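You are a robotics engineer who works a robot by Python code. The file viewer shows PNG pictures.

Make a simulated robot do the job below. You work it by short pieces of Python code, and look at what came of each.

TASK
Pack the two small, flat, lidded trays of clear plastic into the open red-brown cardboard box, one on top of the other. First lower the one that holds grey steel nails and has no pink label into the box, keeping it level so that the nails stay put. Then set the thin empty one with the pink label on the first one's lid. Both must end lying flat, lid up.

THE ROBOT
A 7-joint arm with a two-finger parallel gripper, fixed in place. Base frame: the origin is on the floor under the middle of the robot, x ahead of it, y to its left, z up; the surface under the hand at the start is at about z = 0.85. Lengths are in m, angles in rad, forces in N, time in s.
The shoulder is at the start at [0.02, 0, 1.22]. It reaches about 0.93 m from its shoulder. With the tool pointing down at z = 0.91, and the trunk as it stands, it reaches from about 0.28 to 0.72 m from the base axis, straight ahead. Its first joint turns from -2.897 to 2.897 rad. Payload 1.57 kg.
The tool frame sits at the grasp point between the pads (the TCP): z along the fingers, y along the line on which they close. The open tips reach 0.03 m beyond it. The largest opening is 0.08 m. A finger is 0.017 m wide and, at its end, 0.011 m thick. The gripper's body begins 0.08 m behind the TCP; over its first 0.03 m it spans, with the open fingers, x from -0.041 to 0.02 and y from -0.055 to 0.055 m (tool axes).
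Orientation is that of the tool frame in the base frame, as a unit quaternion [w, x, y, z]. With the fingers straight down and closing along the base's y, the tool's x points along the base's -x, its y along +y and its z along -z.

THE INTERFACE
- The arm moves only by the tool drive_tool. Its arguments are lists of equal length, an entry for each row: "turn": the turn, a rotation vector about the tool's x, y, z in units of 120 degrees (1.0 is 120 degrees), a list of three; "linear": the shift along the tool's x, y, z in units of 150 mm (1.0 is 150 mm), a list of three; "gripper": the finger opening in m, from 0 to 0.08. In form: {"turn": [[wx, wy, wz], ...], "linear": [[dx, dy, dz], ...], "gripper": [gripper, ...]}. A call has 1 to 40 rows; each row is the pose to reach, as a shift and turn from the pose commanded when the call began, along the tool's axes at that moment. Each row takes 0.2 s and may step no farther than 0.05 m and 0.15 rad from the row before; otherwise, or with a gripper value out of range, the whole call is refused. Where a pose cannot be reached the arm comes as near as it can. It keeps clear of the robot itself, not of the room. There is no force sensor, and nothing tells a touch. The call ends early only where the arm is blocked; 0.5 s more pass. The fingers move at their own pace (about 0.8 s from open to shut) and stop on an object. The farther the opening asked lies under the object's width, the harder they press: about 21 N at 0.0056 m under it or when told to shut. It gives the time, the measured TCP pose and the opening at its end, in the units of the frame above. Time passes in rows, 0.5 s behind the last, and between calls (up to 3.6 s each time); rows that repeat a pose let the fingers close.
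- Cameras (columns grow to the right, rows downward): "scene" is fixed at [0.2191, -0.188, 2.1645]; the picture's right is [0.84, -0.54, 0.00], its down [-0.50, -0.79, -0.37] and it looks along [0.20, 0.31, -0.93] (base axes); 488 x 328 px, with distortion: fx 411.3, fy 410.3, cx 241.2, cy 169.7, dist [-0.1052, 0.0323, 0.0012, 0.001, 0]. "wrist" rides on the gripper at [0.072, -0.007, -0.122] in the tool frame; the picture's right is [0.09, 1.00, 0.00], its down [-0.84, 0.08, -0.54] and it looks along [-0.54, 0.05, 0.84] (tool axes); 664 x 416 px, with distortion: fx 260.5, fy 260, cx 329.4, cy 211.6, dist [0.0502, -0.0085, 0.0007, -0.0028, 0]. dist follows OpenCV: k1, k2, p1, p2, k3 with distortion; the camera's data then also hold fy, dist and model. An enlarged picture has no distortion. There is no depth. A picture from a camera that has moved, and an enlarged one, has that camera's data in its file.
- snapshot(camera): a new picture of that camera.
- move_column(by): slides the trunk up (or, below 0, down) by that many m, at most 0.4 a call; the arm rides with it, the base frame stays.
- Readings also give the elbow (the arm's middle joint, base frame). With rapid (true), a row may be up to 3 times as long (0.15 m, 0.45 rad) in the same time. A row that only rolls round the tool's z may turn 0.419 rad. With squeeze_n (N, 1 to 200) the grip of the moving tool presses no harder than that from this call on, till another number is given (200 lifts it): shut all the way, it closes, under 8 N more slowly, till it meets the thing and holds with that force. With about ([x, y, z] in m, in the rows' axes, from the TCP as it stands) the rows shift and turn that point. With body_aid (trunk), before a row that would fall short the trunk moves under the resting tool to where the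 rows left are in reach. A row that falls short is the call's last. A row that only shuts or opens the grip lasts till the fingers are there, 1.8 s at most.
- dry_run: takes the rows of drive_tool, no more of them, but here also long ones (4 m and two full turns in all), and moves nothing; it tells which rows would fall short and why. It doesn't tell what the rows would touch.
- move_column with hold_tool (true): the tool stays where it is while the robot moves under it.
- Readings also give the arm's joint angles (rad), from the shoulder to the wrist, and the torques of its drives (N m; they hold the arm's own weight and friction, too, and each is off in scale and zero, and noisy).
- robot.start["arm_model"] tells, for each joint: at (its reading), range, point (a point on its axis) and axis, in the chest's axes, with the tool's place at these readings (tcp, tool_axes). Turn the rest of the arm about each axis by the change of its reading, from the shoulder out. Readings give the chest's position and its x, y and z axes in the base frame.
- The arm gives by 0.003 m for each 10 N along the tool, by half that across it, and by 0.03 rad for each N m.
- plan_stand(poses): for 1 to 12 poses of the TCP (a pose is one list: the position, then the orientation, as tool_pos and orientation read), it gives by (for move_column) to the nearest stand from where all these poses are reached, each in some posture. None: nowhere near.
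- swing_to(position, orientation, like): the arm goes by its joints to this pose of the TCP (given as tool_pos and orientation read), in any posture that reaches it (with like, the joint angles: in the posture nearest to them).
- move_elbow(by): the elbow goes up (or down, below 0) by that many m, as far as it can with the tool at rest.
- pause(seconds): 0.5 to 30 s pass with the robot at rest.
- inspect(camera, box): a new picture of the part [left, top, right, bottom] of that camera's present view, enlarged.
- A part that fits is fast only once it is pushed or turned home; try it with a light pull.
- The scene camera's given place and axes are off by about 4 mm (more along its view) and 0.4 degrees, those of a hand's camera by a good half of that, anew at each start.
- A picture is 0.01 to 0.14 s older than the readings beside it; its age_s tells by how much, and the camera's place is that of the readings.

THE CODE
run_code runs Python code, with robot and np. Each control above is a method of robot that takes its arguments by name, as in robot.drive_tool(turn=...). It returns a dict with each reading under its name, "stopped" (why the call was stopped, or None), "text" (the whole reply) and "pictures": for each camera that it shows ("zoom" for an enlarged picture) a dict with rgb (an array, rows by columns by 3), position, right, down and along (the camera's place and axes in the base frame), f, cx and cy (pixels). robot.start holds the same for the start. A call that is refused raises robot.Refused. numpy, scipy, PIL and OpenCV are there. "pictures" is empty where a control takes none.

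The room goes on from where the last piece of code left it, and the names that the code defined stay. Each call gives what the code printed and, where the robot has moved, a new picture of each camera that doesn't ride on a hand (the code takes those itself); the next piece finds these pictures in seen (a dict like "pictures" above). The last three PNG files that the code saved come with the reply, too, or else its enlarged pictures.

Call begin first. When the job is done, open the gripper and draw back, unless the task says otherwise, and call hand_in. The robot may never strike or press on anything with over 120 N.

Request:
begin()

```text
The code runs in /workdir/runs/start0.
clock: 0.0
tool_pos: [0.3586, 0.3481, 1.25]
orientation: [-0.001, 0.0, 1.0, 0.0]
opening: 0.0801
joint angles: [-0.749, 0.339, 0.063, 1.545, -0.023, 1.26, 0.815]
joint torques: [0.26, -12.06, -0.65, -5.92, -0.03, -0.09, -0.05]
elbow: [0.1293, 0.1068, 1.5503]
trunk travel left (down, up): [-0.4, 0.08]
chest position: [0.0006, 0.0008, 1.2192]
chest axes: [[1.0, 0.0004, 0.0], [-0.0004, 1.0, 0.0], [0.0, 0.0, 1.0]]
at 0 s; pictures: scene
```

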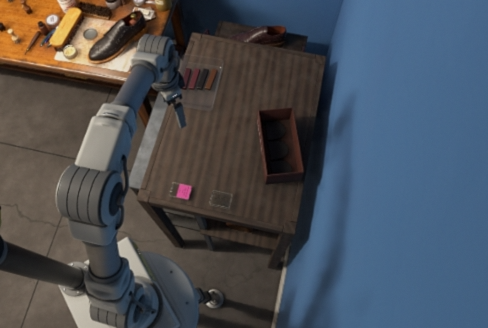

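```python
import numpy as np, cv2
from PIL import Image
print(robot.start.keys())
print(robot.start['arm_model'])
for k,v in robot.start['pictures'].items():
    print(k,{a:b for a,b in v.items() if a!='rgb'})
r=robot.inspect(camera='scene',box=[150,160,260,230])
Image.fromarray(r['pictures']['zoom']['rgb']).save('a.png')
print(r['text'])
z1=r['pictures']['zoom']
print({a:b for a,b in z1.items() if a!='rgb'},z1['rgb'].shape)
r=robot.inspect(camera='scene',box=[220,95,340,195])
z2=r['pictures']['zoom']
Image.fromarray(r['pictures']['zoom']['rgb']).save('b.png')
r=robot.snapshot(camera='wrist')
w0=r['pictures']['wrist']
print({a:b for a,b in w0.items() if a!='rgb'})
Image.fromarray(r['pictures']['wrist']['rgb']).save('c.png')
```

```text
dict_keys(['stopped', 'text', 'clock', 'tool_pos', 'orientation', 'opening', 'joint angles', 'joint torques', 'elbow', 'trunk travel left (down, up)', 'chest position', 'chest axes', 'pictures', 'arm_model'])
{'at': [-0.74892, 0.33807, 0.06318, 1.54497, -0.02199, 1.25926, 0.81507], 'range': [[-2.86234, 2.86234], [-1.46608, 2.05949], [-2.56563, 2.56563], [0.03491, 2.56563], [-2.86234, 2.86234], [-2.00713, 2.00713], [-3.00197, 3.00197]], 'point': [[0.02, 0.0, -0.14], [0.02, 0.0, 0.0], [0.0462, 0.0244, 0.1019], [0.1296, 0.1048, 0.3283], [0.2083, 0.1873, 0.3275], [0.3592, 0.3475, 0.2567], [0.3592, 0.3475, 0.1867]], 'axis': [[0.0, 0.0, -1.0], [-0.6809, 0.7324, 0.0], [0.2429, 0.2258, 0.9434], [-0.7232, 0.6903, 0.021], [0.6526, 0.693, -0.3064], [-0.728, 0.6856, 0.0], [0.0, 0.0, -1.0]], 'slides': [False, False, False, False, False, False, False], 'tcp': [0.3592, 0.3475, 0.0317], 'tool_axes': [[-1.0, -0.0003, 0.0], [-0.0003, 1.0, 0.0], [0.0, 0.0, -1.0]]}
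scene {'position': array([ 0.2191, -0.188 ,  2.1645]), 'right': array([ 0.8449, -0.535 ,  0.    ]), 'down': array([-0.4975, -0.7858, -0.3674]), 'along': array([ 0.1966,  0.3104, -0.93  ]), 'f': 411.3, 'cx': 241.2, 'cy': 169.7, 'fy': 410.3, 'dist': array([-0.1052,  0.0323,  0.0012,  0.001 ,  0.    ]), 'model': 'radial', 'age_s': 0.023}
wrist {'position': array([0.2864, 0.3413, 1.3737]), 'right': array([-9.380e-02,  9.956e-01, -5.000e-04]), 'down': array([0.8361, 0.0791, 0.5428]), 'along': array([ 0.5405,  0.0505, -0.8399]), 'f': 260.5, 'cx': 329.4, 'cy': 211.6, 'fy': 260.0, 'dist': array([ 0.0502, -0.0085,  0.0007, -0.0028,  0.    ]), 'model': 'radial', 'age_s': 0.039}
4.41 times; it has an f, cx and cy of its own
{'position': array([ 0.2191, -0.188 ,  2.1645]), 'right': array([ 0.8449, -0.535 ,  0.    ]), 'down': array([-0.4975, -0.7858, -0.3674]), 'along': array([ 0.1966,  0.3104, -0.93  ]), 'f': 1812.7, 'cx': 404.9, 'cy': 51.1, 'age_s': 0.023} (327, 488, 3)
{'position': array([0.2864, 0.3413, 1.3737]), 'right': array([-9.380e-02,  9.956e-01, -5.000e-04]), 'down': array([0.8361, 0.0791, 0.5428]), 'along': array([ 0.5405,  0.0505, -0.8399]), 'f': 260.5, 'cx': 329.4, 'cy': 211.6, 'fy': 260.0, 'dist': array([ 0.0502, -0.0085,  0.0007, -0.0028,  0.    ]), 'model': 'radial', 'age_s': 0.039}
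at 0 s; pictures: a.png, b.png, c.png
```

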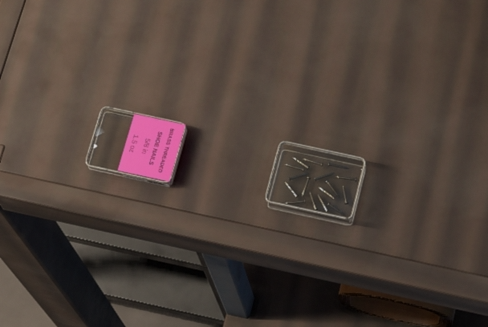

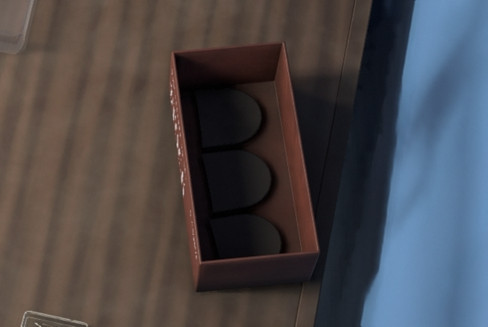

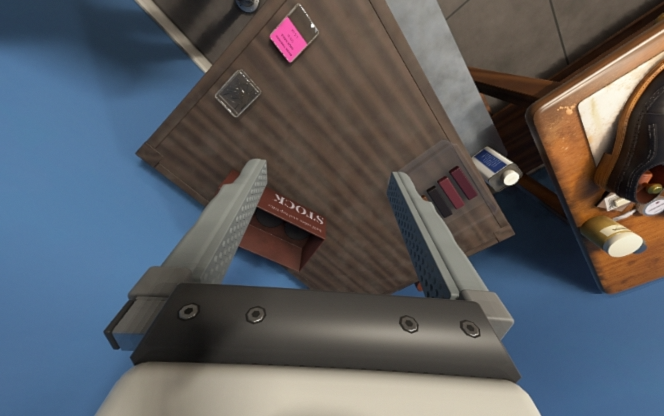

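```python
from scipy.spatial.transform import Rotation as Rot
def ray(p,u,v):
    if 'dist' in p:
        K=np.array([[p['f'],0,p['cx']],[0,p.get('fy',p['f']),p['cy']],[0,0,1]])
        x,y=cv2.undistortPoints(np.array([[[u,v]]],float),K,np.array(p['dist']))[0,0]
    else:
        x,y=(u-p['cx'])/p['f'],(v-p['cy'])/p['f']
    d=x*np.array(p['right'])+y*np.array(p['down'])+np.array(p['along'])
    return np.array(p['position']),d/np.linalg.norm(d)
def onz(p,u,v,z):
    o,d=ray(p,u,v); return o+d*(z-o[2])/d[2]
def proj(p,X):
    X=np.atleast_2d(X)-np.array(p['position'])
    c=np.stack([X@p['right'],X@p['down'],X@p['along']],1)
    K=np.array([[p['f'],0,p['cx']],[0,p.get('fy',p['f']),p['cy']],[0,0,1]])
    uv,_=cv2.projectPoints(c,np.zeros(3),np.zeros(3),K,np.array(p.get('dist',np.zeros(5))))
    return uv[:,0]
def tri(obs):
    A=np.zeros((3,3));b=np.zeros(3);rs=[]
    for p,u,v in obs:
        o,d=ray(p,u,v);M=np.eye(3)-np.outer(d,d);A+=M;b+=M@o;rs.append((o,M))
    X=np.linalg.solve(A,b)
    return X,[np.linalg.norm(M@(X-o)) for o,M in rs]
np.set_printoptions(precision=4,suppress=True)
print('nail')
for uv in [(279,141),(367,158),(353,224),(266,206)]: print(onz(z1,*uv,0.86))
print('pink')
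for uv in [(102,106),(188,124),(172,184),(85,166)]: print(onz(z1,*uv,0.86))
print('box')
for uv in [(172,52),(285,42),(319,253),(197,262)]: print(onz(z2,*uv,0.93))
print(tri([(z1,316,182),(w0,238,93)]))
print(tri([(z1,136,145),(w0,294,33)]))
print(tri([(z2,172,52),(w0,325,238)]))
print(tri([(z2,285,42),(w0,298,272)]))
```

```text
nail
[0.3749 0.2365 0.86  ]
[0.4242 0.1893 0.86  ]
[0.388 0.151 0.86 ]
[0.3403 0.1977 0.86  ]
pink
[0.275  0.3332 0.86  ]
[0.3233 0.2853 0.86  ]
[0.2894 0.2503 0.86  ]
[0.2409 0.2978 0.86  ]
box
[0.6465 0.3782 0.93  ]
[0.7544 0.3242 0.93  ]
[0.6451 0.1093 0.93  ]
[0.5373 0.1662 0.93  ]
(array([0.3789, 0.1898, 0.8728]), [np.float64(0.001215942790998973), np.float64(0.0012159427909989172)])
(array([0.2817, 0.286 , 0.8754]), [np.float64(0.0007620993415117555), np.float64(0.0007620993415118492)])
(array([0.6385, 0.3684, 0.9401]), [np.float64(0.005933883562318679), np.float64(0.005933883562318843)])
(array([0.7453, 0.3146, 0.94  ]), [np.float64(0.006174517999656295), np.float64(0.0061745179996563655)])
at 0 s; pictures: none, as the robot has not moved
```

```python
s0=robot.start['pictures']['scene']
for uv in [(325,57),(295,222),(138,197),(191,34)]: print('table',onz(s0,*uv,0.85))
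for uv in [(285,270),(272,328)]: print('wall',onz(s0,*uv,0.0))
R0=np.diag([-1.,1,-1])
def Ry(yaw_deg,tilt_deg=0):
    return Rot.from_euler('z',yaw_deg,degrees=True).as_matrix()@R0@Rot.from_euler('y',tilt_deg,degrees=True).as_matrix()
def q2R(q): return Rot.from_quat([q[1],q[2],q[3],q[0]]).as_matrix()
def R2q(R):
    q=Rot.from_matrix(R).as_quat(); return [q[3],q[0],q[1],q[2]]
S={'p':np.array(robot.start['tool_pos']),'R':q2R(robot.start['orientation']),'g':0.08,'last':robot.start}
def rows_to(p,R,g,step=0.03,rstep=0.1,ease=True,minn=1):
    p0,Rc=S['p'],S['R']
    d=Rc.T@(np.array(p)-p0); w=Rot.from_matrix(Rc.T@R).as_rotvec()
    k=1.5 if ease else 1
    n=max(minn,int(np.ceil(k*max(np.linalg.norm(d)/step,np.linalg.norm(w)/rstep))))
    t=np.arange(1,n+1)/n
    if ease: t=3*t**2-2*t**3
    return dict(turn=[(w*a/np.radians(120)).tolist() for a in t],linear=[(d*a/0.15).tolist() for a in t],gripper=[float(g)]*n)
def report(r):
    S['last']=r
    Rm=q2R(r['orientation'])
    print('t',r['clock'],'pos',r['tool_pos'],'err',np.array(r['tool_pos'])-S['p'],'rot err',Rot.from_matrix(Rm@S['R'].T).as_rotvec(),'open',r['opening'],'stopped',r['stopped'])
def go(p=None,R=None,g=None,step=0.03,rstep=0.1,ease=True,minn=1,dry=False,**kw):
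    p=S['p'] if p is None else np.array(p,float); R=S['R'] if R is None else R; g=S['g'] if g is None else g
    rows=rows_to(p,R,g,step,rstep,ease,minn)
    if dry:
        r=robot.dry_run(**rows); print(r['text']); return r
    assert len(rows['gripper'])<=40,len(rows['gripper'])
    r=robot.drive_tool(**rows,**kw)
    S['p'],S['R'],S['g']=p.copy(),R.copy(),g
    report(r)
    if r['stopped']: print(r['text'])
    return r
def snap(name=None,cam='wrist',up=1):
    p=robot.snapshot(camera=cam)['pictures'][cam]
    if name:
        im=Image.fromarray(p['rgb'])
        if up!=1: im=im.resize((im.width*up,im.height*up),Image.LANCZOS)
        im.save(name)
    return p
def zoom(cam,box,name=None,gain=1.0):
    p=robot.inspect(camera=cam,box=[int(b) for b in box])['pictures']['zoom']
    if name:
        a=p['rgb'].astype(float)/255
        if gain!=1: a=a**(1/gain)
        Image.fromarray((a*255).clip(0,255).astype(np.uint8)).save(name)
    return p
go([0.37,0.2,1.05],Ry(-44),dry=True)
go([0.62,0.23,1.10],Ry(-27),dry=True)
go([0.62,0.23,1.10],Ry(63),dry=True)
```

```text
table [1.0278 0.477  0.85  ]
table [0.5472 0.0001 0.85  ]
table [0.1498 0.3533 0.85  ]
table [0.6409 0.8555 0.85  ]
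wall [ 0.5685 -0.0612  0.    ]
wall [ 0.352  -0.2641  0.    ]
every row is in reach
every row is in reach
every row is in reach
at 0 s; pictures: scene
```

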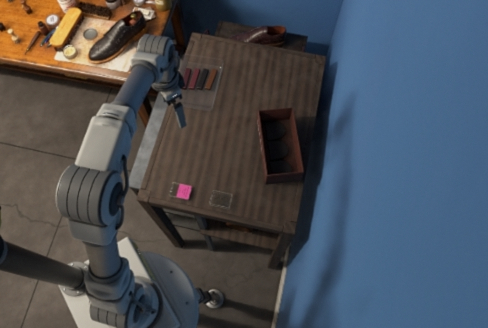

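```python
go([0.34,0.23,1.03],Ry(-44))
w1=snap('a.png',up=2)
print({a:b for a,b in w1.items() if a!='rgb'})
print(S['last']['text'])
```

```text
t 3.0 pos [0.339, 0.2294, 1.0308] err [-0.001  -0.0006  0.0008] rot err [-0.0037  0.0015 -0.0009] open 0.0801 stopped None
{'position': array([0.2841, 0.2758, 1.1511]), 'right': array([ 0.6264,  0.7795, -0.0013]), 'down': array([ 0.6553, -0.5256,  0.5425]), 'along': array([ 0.4222, -0.3406, -0.8401]), 'f': 260.5, 'cx': 329.4, 'cy': 211.6, 'fy': 260.0, 'dist': array([ 0.0502, -0.0085,  0.0007, -0.0028,  0.    ]), 'model': 'radial', 'age_s': 0.027}
clock: 3.0
tool_pos: [0.339, 0.2294, 1.0308]
orientation: [0.0, 0.375, 0.927, -0.002]
opening: 0.0801
joint angles: [-0.709, 0.454, -0.099, 2.143, 0.08, 0.55, 1.319]
joint torques: [0.3, -11.29, -1.39, -3.64, 0.02, -0.22, 0.03]
elbow: [0.1665, 0.1188, 1.5285]
joints allow a turn about the tool's z of: [2.618, -5.411]
trunk travel left (down, up): [-0.4, 0.08]
chest position: [0.0006, 0.0008, 1.2192]
chest axes: [[1.0, 0.0, 0.0], [0.0, 1.0, 0.0], [0.0, 0.0, 1.0]]
at 3 s; pictures: scene, a.png
```

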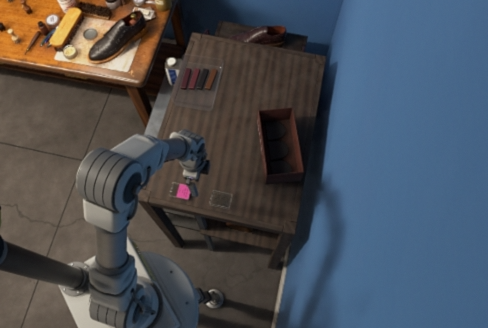

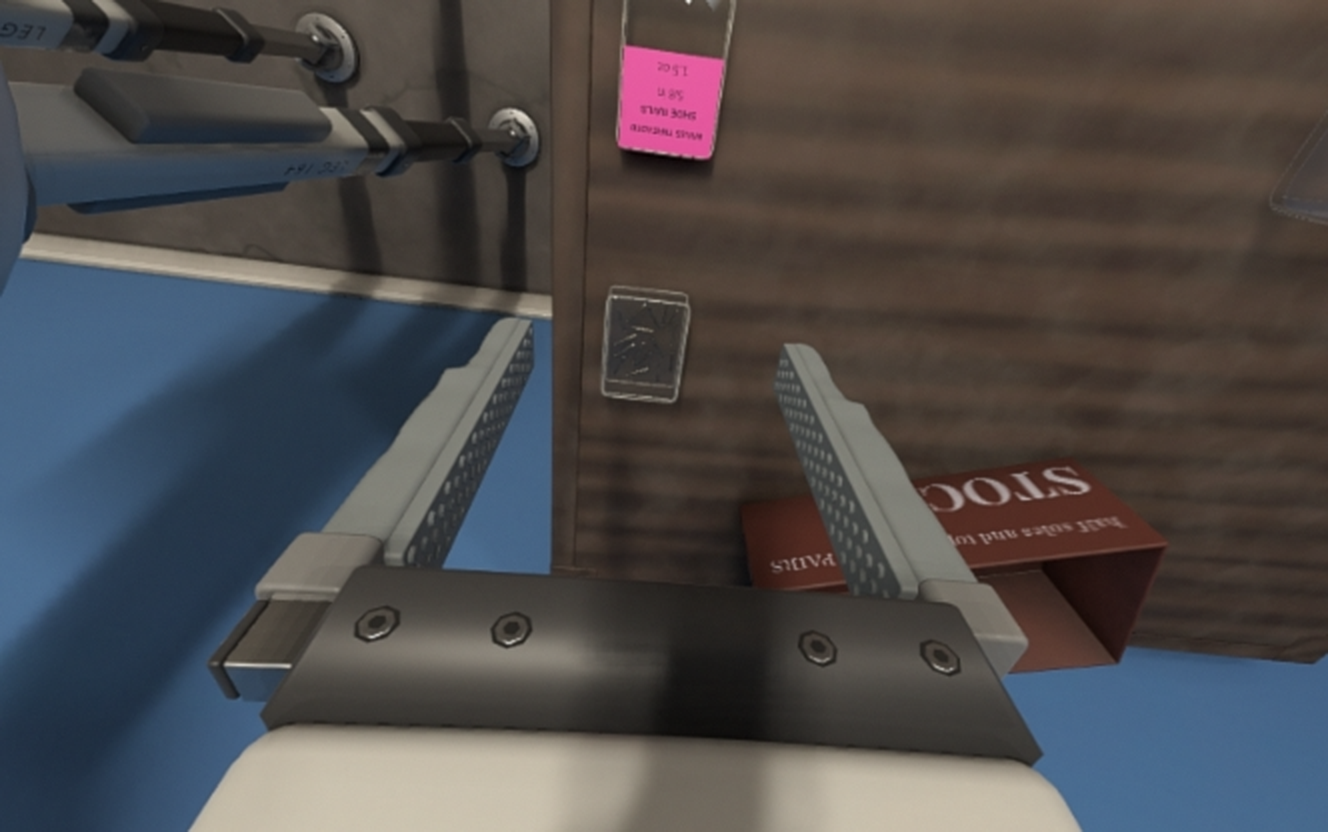

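```python
n1=zoom('wrist',[270,135,380,210],'a.png',1.4)
p1=zoom('wrist',[270,0,400,90],'b.png',1.4)
print(n1['rgb'].shape,{a:b for a,b in n1.items() if a!='rgb'})
```

```text
(415, 664, 3) {'position': array([0.2841, 0.2758, 1.1511]), 'right': array([ 0.6264,  0.7795, -0.0013]), 'down': array([ 0.6553, -0.5256,  0.5425]), 'along': array([ 0.4222, -0.3406, -0.8401]), 'f': 1443.4, 'cx': 355.6, 'cy': 423.8, 'age_s': 0.027}
at 3 s; pictures: a.png, b.png
```

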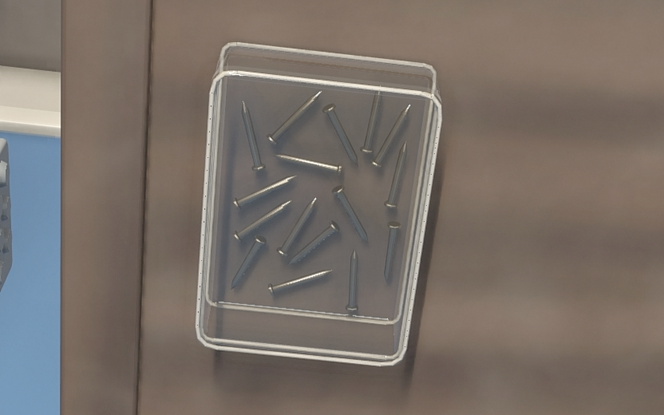

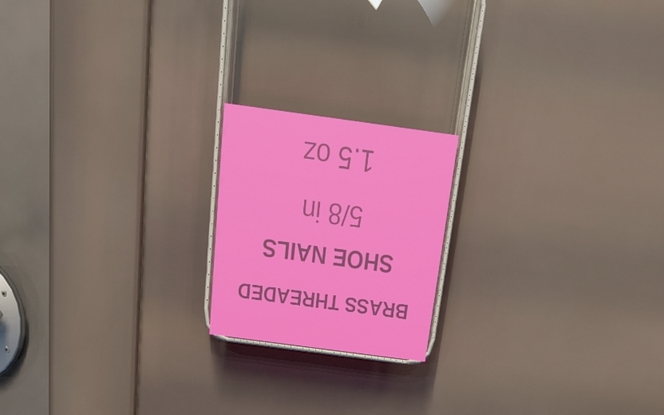

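```python
go([0.27,0.30,0.98],Ry(-44))
w2=snap('a.png',up=2)
def zoom_at(pic,X,half,name,gain=1.4):
    u,v=proj(pic,X)[0]
    b=[max(0,u-half*1.596),max(0,v-half),min(pic['rgb'].shape[1],u+half*1.596),min(pic['rgb'].shape[0],v+half)]
    return zoom('wrist',b,name,gain)
n2=zoom_at(w2,[0.379,0.19,0.86],36,'b.png')
p2=zoom_at(w2,[0.282,0.288,0.86],55,'c.png')
```

```text
t 4.7 pos [0.2706, 0.2977, 0.9808] err [ 0.0006 -0.0023  0.0008] rot err [-0.0037  0.0015 -0.0009] open 0.0801 stopped None
at 5 s; pictures: scene, a.png, b.png, c.png
```

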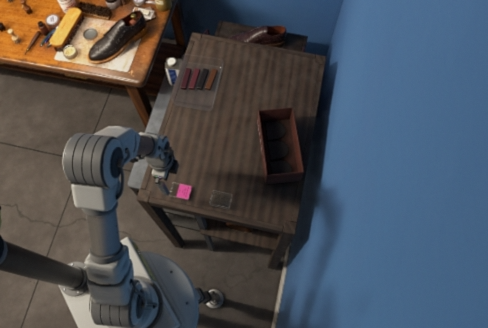

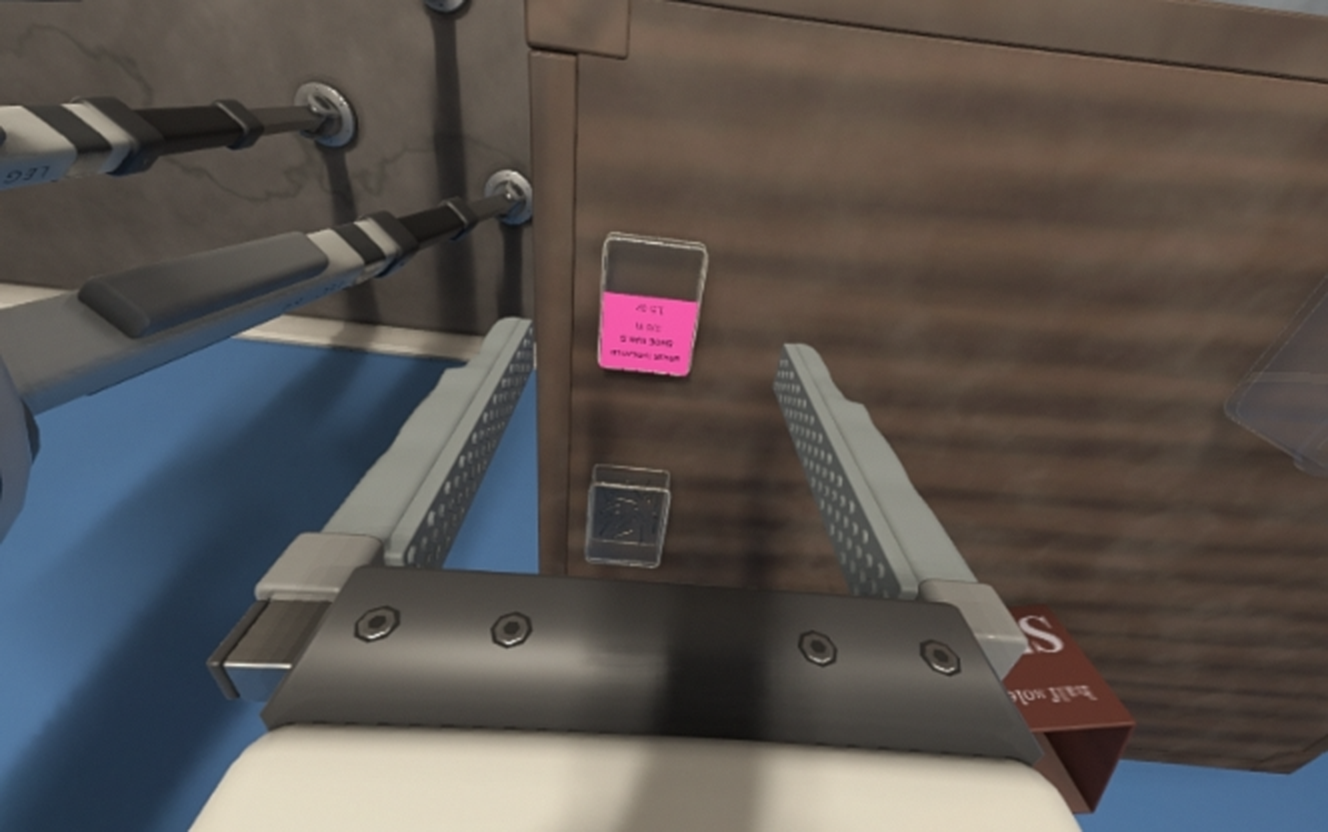

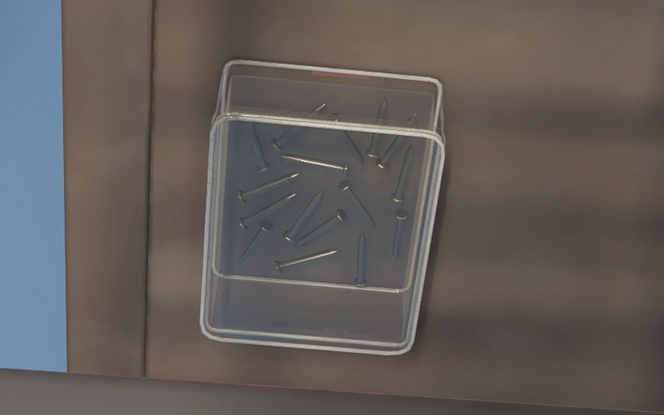

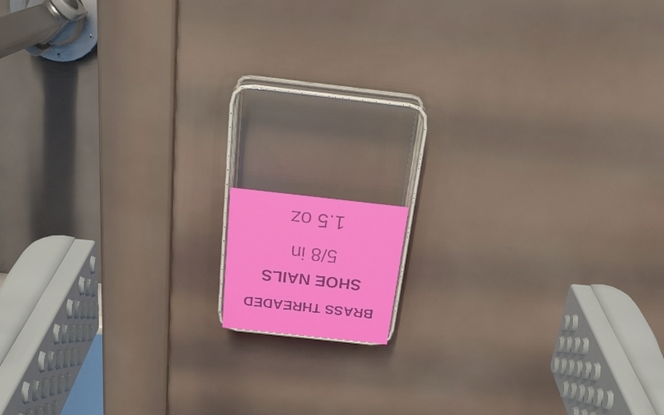

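```python
for a,b in [((272,289),(279,266)),((352,311),(361,283)),((238,203),(241,197)),((340,169),(345,168)),((394,226),(401,214))]:
    print('nail',tri([(n1,*a),(n2,*b)]))
for a,b in [((225,103),(231,187)),((458,135),(408,207)),((425,361),(386,344)),((210,334),(223,327))]:
    print('label',tri([(p1,*a),(p2,*b)]))
for a,b in [((213,70),(212,114)),((443,94),(447,133)),((402,366),(410,356)),((194,347),(198,338))]:
    print('top',tri([(n1,*a),(n2,*b)]))
for a,b in [((223,41),(225,59)),((437,65),(443,80))]:
    print('bot',tri([(n1,*a),(n2,*b)]))
for nm,p in [('a',n1),('b',n2),('c',p2)]:
    a=(p['rgb']/255.)**(1/1.4)
    Image.fromarray((a*255).astype(np.uint8)).crop((170,20,470,390)).resize((900,1110),Image.LANCZOS).save(nm+'.png')
```

```text
nail (array([0.3945, 0.16  , 0.8464]), [np.float64(0.0009540029720328986), np.float64(0.0009540029720328583)])
nail (array([0.4113, 0.1708, 0.8457]), [np.float64(0.0008993591331565837), np.float64(0.000899359133156369)])
nail (array([0.3724, 0.1685, 0.8476]), [np.float64(0.0011737962344013726), np.float64(0.001173796234401328)])
nail (array([0.3809, 0.1917, 0.8467]), [np.float64(0.0010301550724027128), np.float64(0.0010301550724028457)])
nail (array([0.3998, 0.1925, 0.8462]), [np.float64(0.0010020450486378917), np.float64(0.0010020450486379181)])
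label (array([0.2633, 0.2712, 0.8552]), [np.float64(0.0010279501410599633), np.float64(0.0010279501410598683)])
label (array([0.2957, 0.3032, 0.8552]), [np.float64(0.0010146488480538677), np.float64(0.0010146488480538363)])
label (array([0.3237, 0.275 , 0.8554]), [np.float64(0.001077719392652701), np.float64(0.0010777193926527612)])
label (array([0.2914, 0.2429, 0.8553]), [np.float64(0.0009806555650033674), np.float64(0.0009806555650032941)])
top (array([0.3426, 0.1893, 0.8623]), [np.float64(0.001070503791590147), np.float64(0.001070503791590327)])
top (array([0.3767, 0.2232, 0.8618]), [np.float64(0.0008141850559652549), np.float64(0.0008141850559652221)])
top (array([0.4221, 0.1771, 0.8639]), [np.float64(0.0008763330761329413), np.float64(0.0008763330761328894)])
top (array([0.3888, 0.1422, 0.8624]), [np.float64(0.0010344545711517704), np.float64(0.0010344545711518352)])
bot (array([0.3429, 0.19  , 0.8441]), [np.float64(0.001018029191462627), np.float64(0.001018029191462703)])
bot (array([0.3761, 0.223 , 0.8446]), [np.float64(0.0008577299400048387), np.float64(0.0008577299400048052)])
at 5 s; pictures: a.png, b.png, c.png
```

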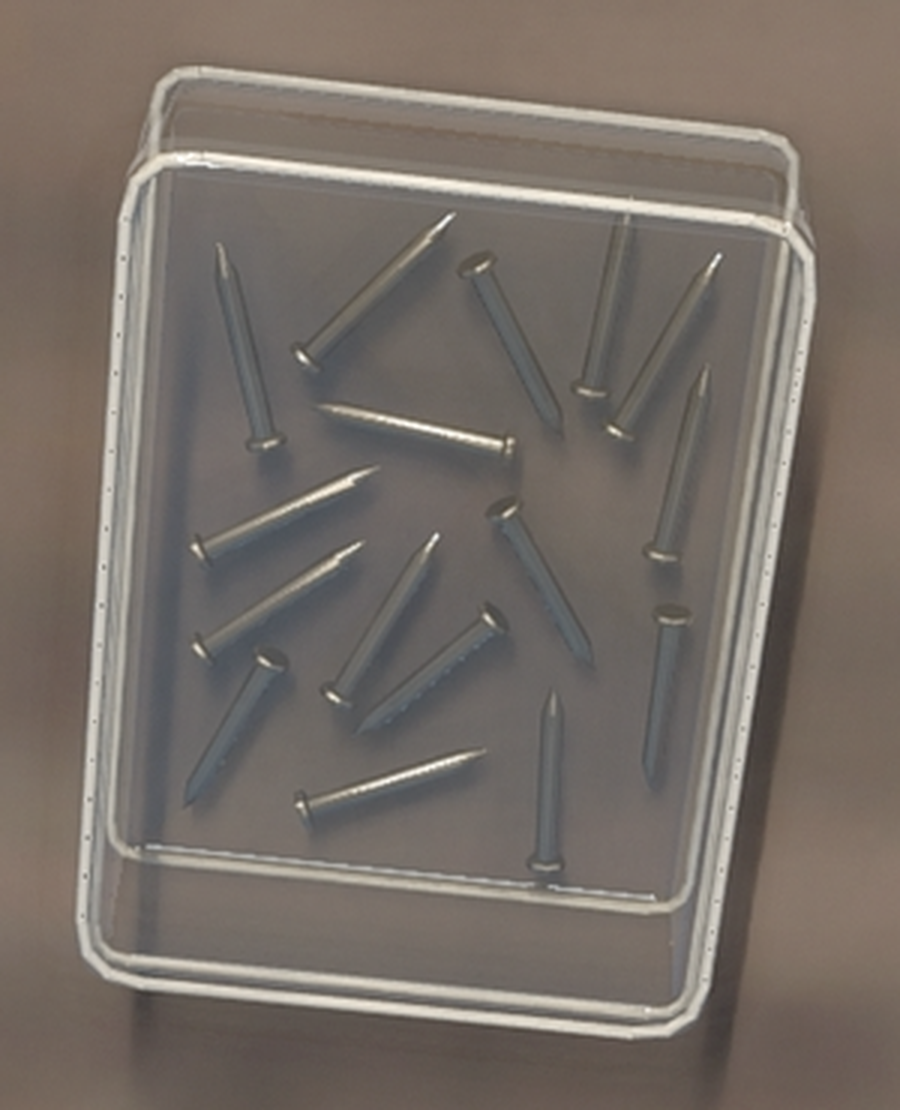

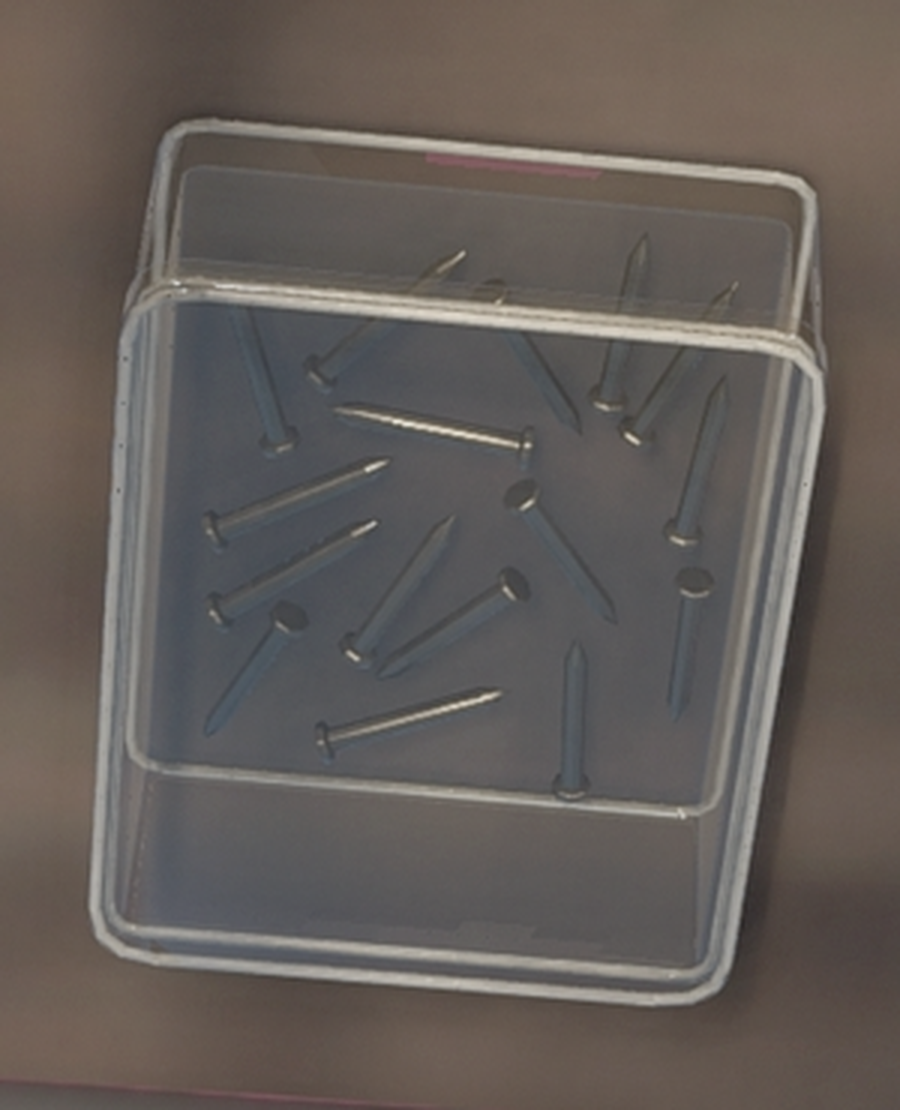

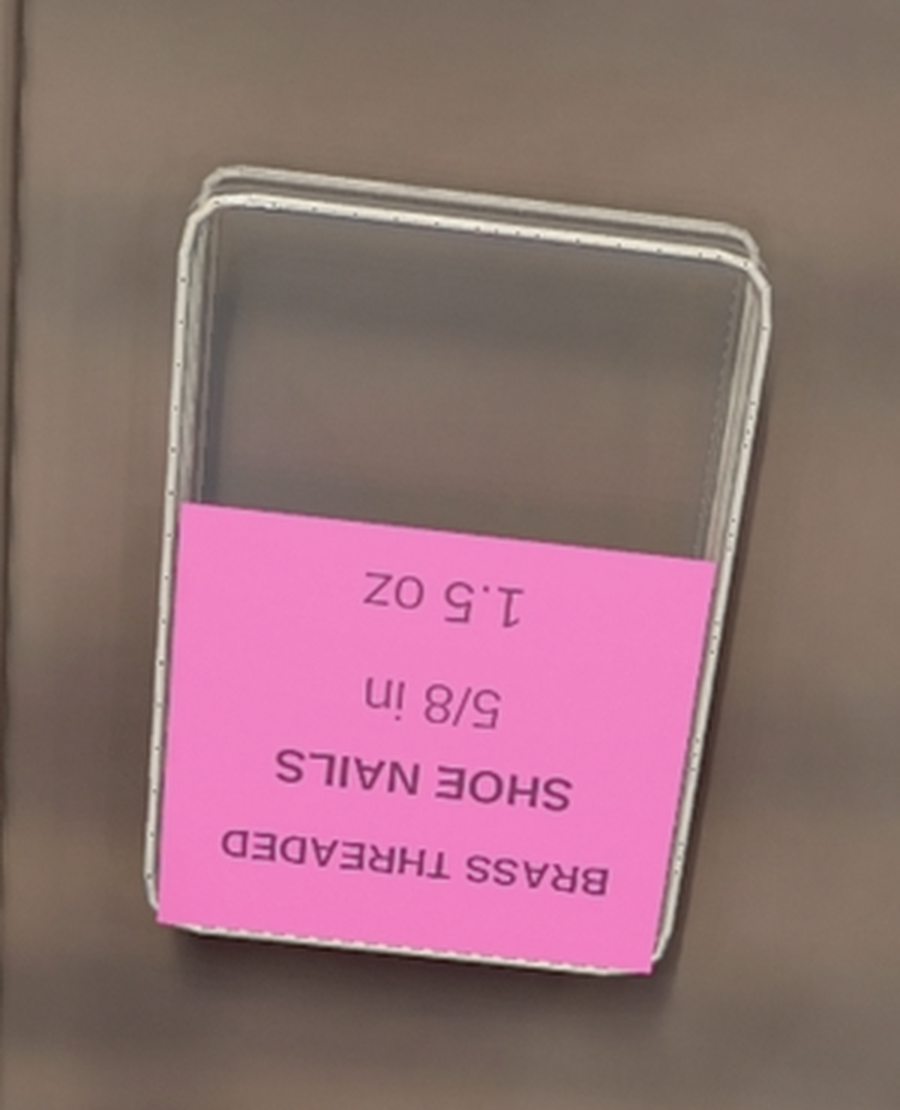

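```python
def label_corners(p):
    a=p['rgb'].astype(float)
    s=(a[...,0]+a[...,2])/2-a[...,1]
    s=s*(a[...,0]>a[...,2])
    m=(s>35).astype(np.uint8)
    n,lab,st,_=cv2.connectedComponentsWithStats(m)
    k=1+np.argmax(st[1:,4]); m=(lab==k).astype(np.uint8)
    c=max(cv2.findContours(m,cv2.RETR_EXTERNAL,cv2.CHAIN_APPROX_NONE)[0],key=len)
    h=cv2.convexHull(c)
    for e in np.arange(2,30):
        ap=cv2.approxPolyDP(h,float(e),True)
        if len(ap)==4: break
    ap=ap[:,0].astype(float); c=c[:,0].astype(float); L=[]
    cen=ap.mean(0)
    for i in range(4):
        A,B=ap[i],ap[(i+1)%4]; d=(B-A); ln=np.linalg.norm(d); d/=ln; nn=np.array([-d[1],d[0]])
        t=(c-A)@d; sel=(t>0.1*ln)&(t<0.9*ln)&(np.abs((c-A)@nn)<4)
        P=c[sel]; mu=P.mean(0); v=np.linalg.svd(P-mu)[2][1]
        if v@(mu-cen)<0: v=-v
        L.append((v,v@mu+0.5))
    return np.array([np.linalg.solve(np.array([L[i-1][0],L[i][0]]),[L[i-1][1],L[i][1]]) for i in range(4)])
LAB=np.array([[0.2633,0.2712,0.8552],[0.2957,0.3032,0.8552],[0.3237,0.275,0.8554],[0.2914,0.2429,0.8553]])
def match(p):
    c=label_corners(p); e=proj(p,LAB)
    return np.array([c[np.argmin(np.linalg.norm(c-x,axis=1))] for x in e])
views=[]
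views.append(dict(p=p1,uv=match(p1),tp=np.array([0.339,0.2294,1.0308]),R=q2R([0.0,0.375,0.927,-0.002])))
views.append(dict(p=p2,uv=match(p2),tp=np.array(S['last']['tool_pos']),R=q2R(S['last']['orientation'])))
print(views[0]['uv'],views[1]['uv'])
nviews=[n1,n2]
def take(pos,yaw,nail=True):
    go(pos,Ry(yaw))
    w=snap()
    p=zoom_at(w,LAB.mean(0),48,None)
    views.append(dict(p=p,uv=match(p),tp=np.array(S['last']['tool_pos']),R=q2R(S['last']['orientation']),cp=S['p'].copy(),cR=S['R'].copy()))
    if nail: nviews.append(zoom_at(w,[0.383,0.183,0.855],50,None))
    return w
take([0.31,0.26,0.97],0)
w=take([0.33,0.26,0.98],46)
Image.fromarray(w['rgb']).save('a.png')
Image.fromarray(views[-1]['p']['rgb']).save('b.png')
Image.fromarray(nviews[-1]['rgb']).save('c.png')
print(S['last']['text'])
```

```text
[[223.2068 101.7852]
 [459.1722 134.6054]
 [425.1363 361.8929]
 [207.9586 334.139 ]] [[229.0788 186.0659]
 [409.1466 206.3756]
 [386.9567 344.3206]
 [221.1217 327.1509]]
t 7.6 pos [0.3112, 0.2605, 0.9717] err [0.0012 0.0005 0.0017] rot err [ 0.     0.002 -0.002] open 0.0801 stopped None
t 10.5 pos [0.3325, 0.2587, 0.9816] err [ 0.0025 -0.0013  0.0016] rot err [ 0.0008 -0.0018  0.0027] open 0.0801 stopped None
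clock: 10.5
tool_pos: [0.3325, 0.2587, 0.9816]
orientation: [0.001, -0.392, 0.92, 0.0]
opening: 0.0801
joint angles: [-0.429, 0.613, 0.311, 2.11, -0.398, 0.471, 0.241]
joint torques: [0.08, -12.98, 0.84, -4.05, -0.04, 0.03, -0.04]
elbow: [0.2288, 0.1057, 1.4985]
joints allow a turn about the tool's z of: [4.014, -3.84]
trunk travel left (down, up): [-0.4, 0.08]
chest position: [0.0006, 0.0007, 1.2192]
chest axes: [[1.0, 0.0, 0.0], [0.0, 1.0, 0.0001], [0.0, -0.0001, 1.0]]
at 11 s; pictures: scene, a.png, b.png, c.png
```

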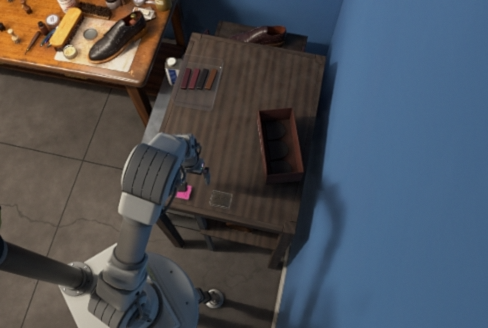

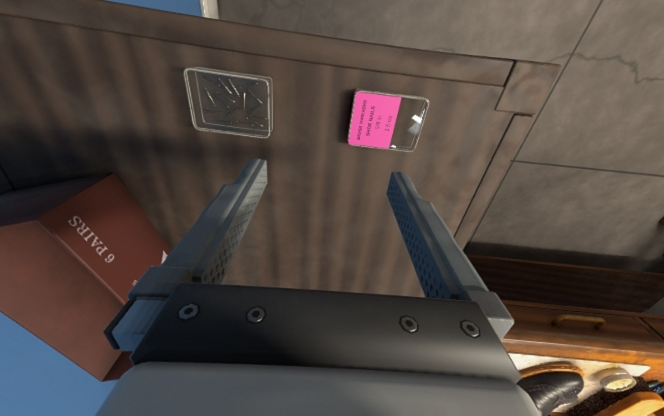

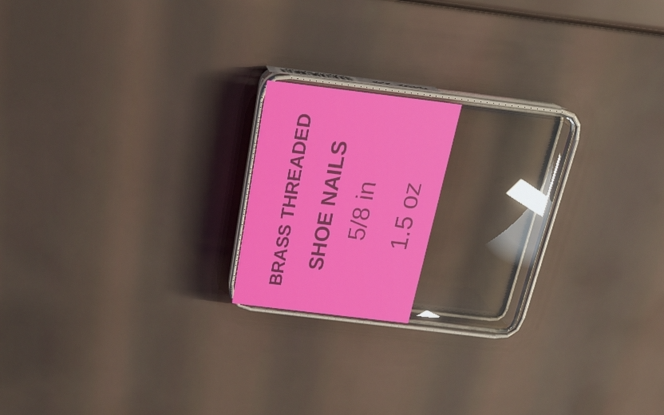

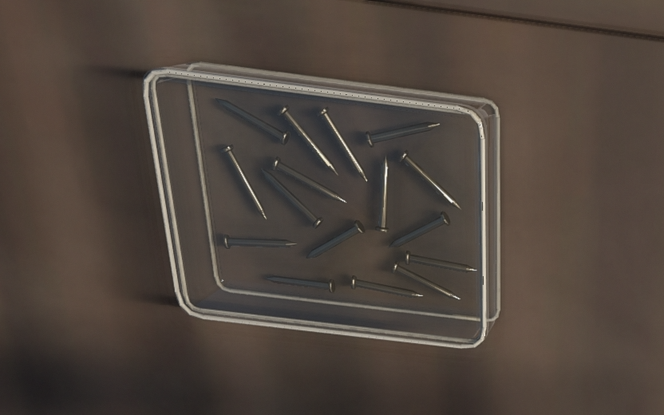

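```python
take([0.33,0.25,0.98],100)
w=take([0.32,0.25,0.96],136)
Image.fromarray(w['rgb']).save('a.png')
Image.fromarray(nviews[-1]['rgb']).save('b.png')
take([0.38,0.19,1.0],136)
Image.fromarray(views[-1]['p']['rgb']).save('c.png')
take([0.29,0.28,0.94],90,nail=False)
take([0.29,0.28,0.94],10,nail=False)
from scipy.optimize import least_squares
def corr(p,x):
    # camera-frame correction of the mounting
    Rc=np.stack([p['right'],p['down'],p['along']],1)
    Rn=Rc@Rot.from_rotvec(x[3:6]).as_matrix()
    q=dict(p); q['position']=np.array(p['position'])+Rc@x[:3]; q['right'],q['down'],q['along']=Rn.T
    return q
def fit():
    nv=len(views)
    def res(x):
        X=x[6:18].reshape(4,3); out=[]
        for i,v in enumerate(views):
            e=x[18+6*i:24+6*i]
            q=corr(v['p'],x[:6]+e)
            out.append(((proj(q,X)-v['uv'])/1.0).ravel())
            out.append(e[:3]/0.0006); out.append(e[3:]/0.002)
        out.append(x[:3]/0.003); out.append(x[3:6]/0.005)
        return np.concatenate(out)
    x0=np.r_[np.zeros(6),LAB.ravel(),np.zeros(6*nv)]
    s=least_squares(res,x0,x_scale=0.001)
    cov=np.linalg.inv(s.jac.T@s.jac)
    print('cost',s.cost,'mount',s.x[:6],'sd',np.sqrt(np.diag(cov))[:9]); print(s.x[6:18].reshape(4,3)); print(s.x[18:].reshape(-1,6))
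    return s.x
xf=fit()
```

```text
t 13.7 pos [0.3321, 0.2494, 0.9825] err [ 0.0021 -0.0006  0.0025] rot err [ 0.0015 -0.0013 -0.0017] open 0.0801 stopped None
t 16.1 pos [0.3215, 0.2499, 0.9623] err [ 0.0015 -0.0001  0.0023] rot err [ 0.0019 -0.0007 -0.0053] open 0.0801 stopped None
t 17.5 pos [0.3834, 0.1871, 1.0031] err [ 0.0034 -0.0029  0.0031] rot err [ 0.0037 -0.0015 -0.0053] open 0.0801 stopped None
t 20.6 pos [0.2897, 0.2773, 0.9426] err [-0.0003 -0.0027  0.0026] rot err [-0.0028  0.      0.    ] open 0.0801 stopped None
t 25.2 pos [0.2914, 0.2794, 0.9414] err [ 0.0014 -0.0006  0.0014] rot err [0.     0.     0.0037] open 0.0801 stopped None
cost 7.938181226093119 mount [ 0.0013 -0.0003 -0.0002  0.0007 -0.0021 -0.0032] sd [0.001  0.0018 0.0026 0.0033 0.0036 0.004  0.0005 0.0004 0.0034]
[[0.2618 0.2718 0.8575]
 [0.2944 0.3042 0.8574]
 [0.3224 0.2759 0.8575]
 [0.2899 0.2436 0.8575]]
[[-0.0007 -0.0003 -0.0005  0.0017 -0.0017 -0.0014]
 [ 0.0002  0.0001 -0.0001 -0.0002  0.0004  0.0001]
 [-0.      0.      0.0002 -0.0002 -0.0001  0.    ]
 [-0.      0.0004  0.0002 -0.0013 -0.0001  0.0002]
 [ 0.0003  0.0002  0.0003 -0.0006  0.0006  0.0002]
 [ 0.0003 -0.0006 -0.0002  0.0016  0.0007  0.0002]
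 [-0.0002  0.0001 -0.0001 -0.0003 -0.0007  0.0001]
 [ 0.0002 -0.0004  0.0002  0.0008  0.0004  0.0003]
 [ 0.0001  0.0005 -0.     -0.0013  0.0002 -0.0001]]
at 25 s; pictures: scene, a.png, b.png, c.png
```

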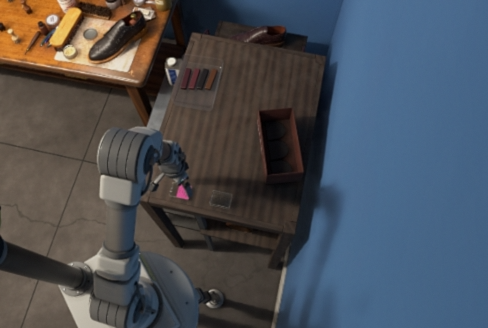

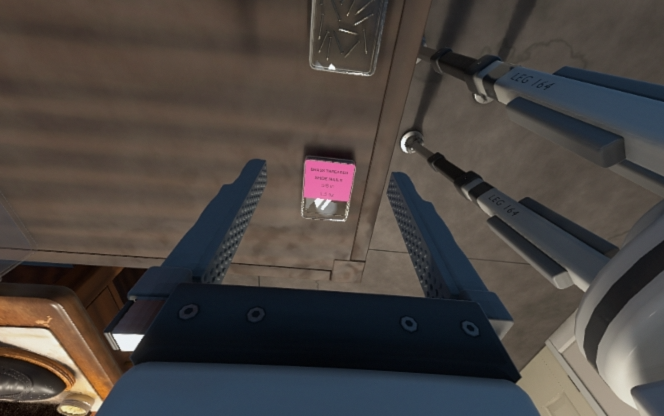

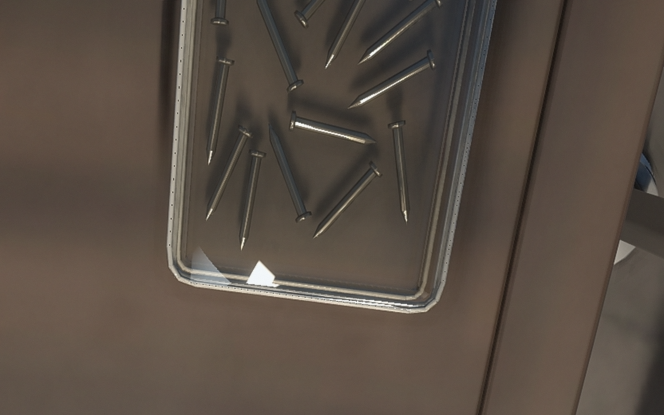

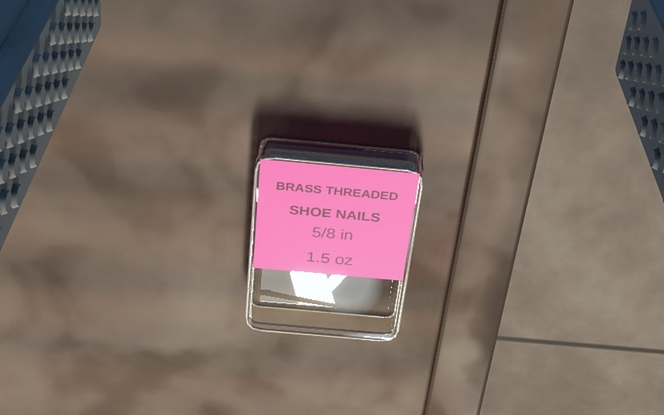

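```python
MX=xf[:6].copy()
w=snap()
tp=np.array(S['last']['tool_pos']);Rt=q2R(S['last']['orientation'])
def mark(p,pts,name,up=2,gain=1.3,col=(255,0,0)):
    a=((p['rgb']/255.)**(1/gain)*255).astype(np.uint8)
    a=cv2.resize(a,None,fx=up,fy=up,interpolation=cv2.INTER_CUBIC)
    for u,v in proj(p,pts):
        cv2.circle(a,(int(round((u+.5)*up-.5)),int(round((v+.5)*up-.5))),3,col,-1)
    Image.fromarray(a).save(name)
tips=np.array([[sx*0.0085,sy*0.04,z] for sx in(-1,1) for sy in (-1,1) for z in (0.03,0.02,0.01,0.0)])@Rt.T+tp
fl=zoom('wrist',[215,140,305,210]); fr=zoom('wrist',[360,150,450,220])
mark(corr(fl,MX),tips,'a.png');mark(corr(fr,MX),tips,'b.png')
go([0.33,0.26,1.08],Ry(-10))
go([0.63,0.26,1.06],Ry(-27))
wb1=snap('c.png',up=2)
```

```text
t 27.3 pos [0.3313, 0.2587, 1.0819] err [ 0.0013 -0.0013  0.0019] rot err [ 0.0018 -0.0022  0.0003] open 0.0801 stopped None
t 30.9 pos [0.6291, 0.2595, 1.0634] err [-0.0009 -0.0005  0.0034] rot err [-0.0005 -0.0019  0.005 ] open 0.0801 stopped None
at 31 s; pictures: scene, a.png, b.png, c.png
```

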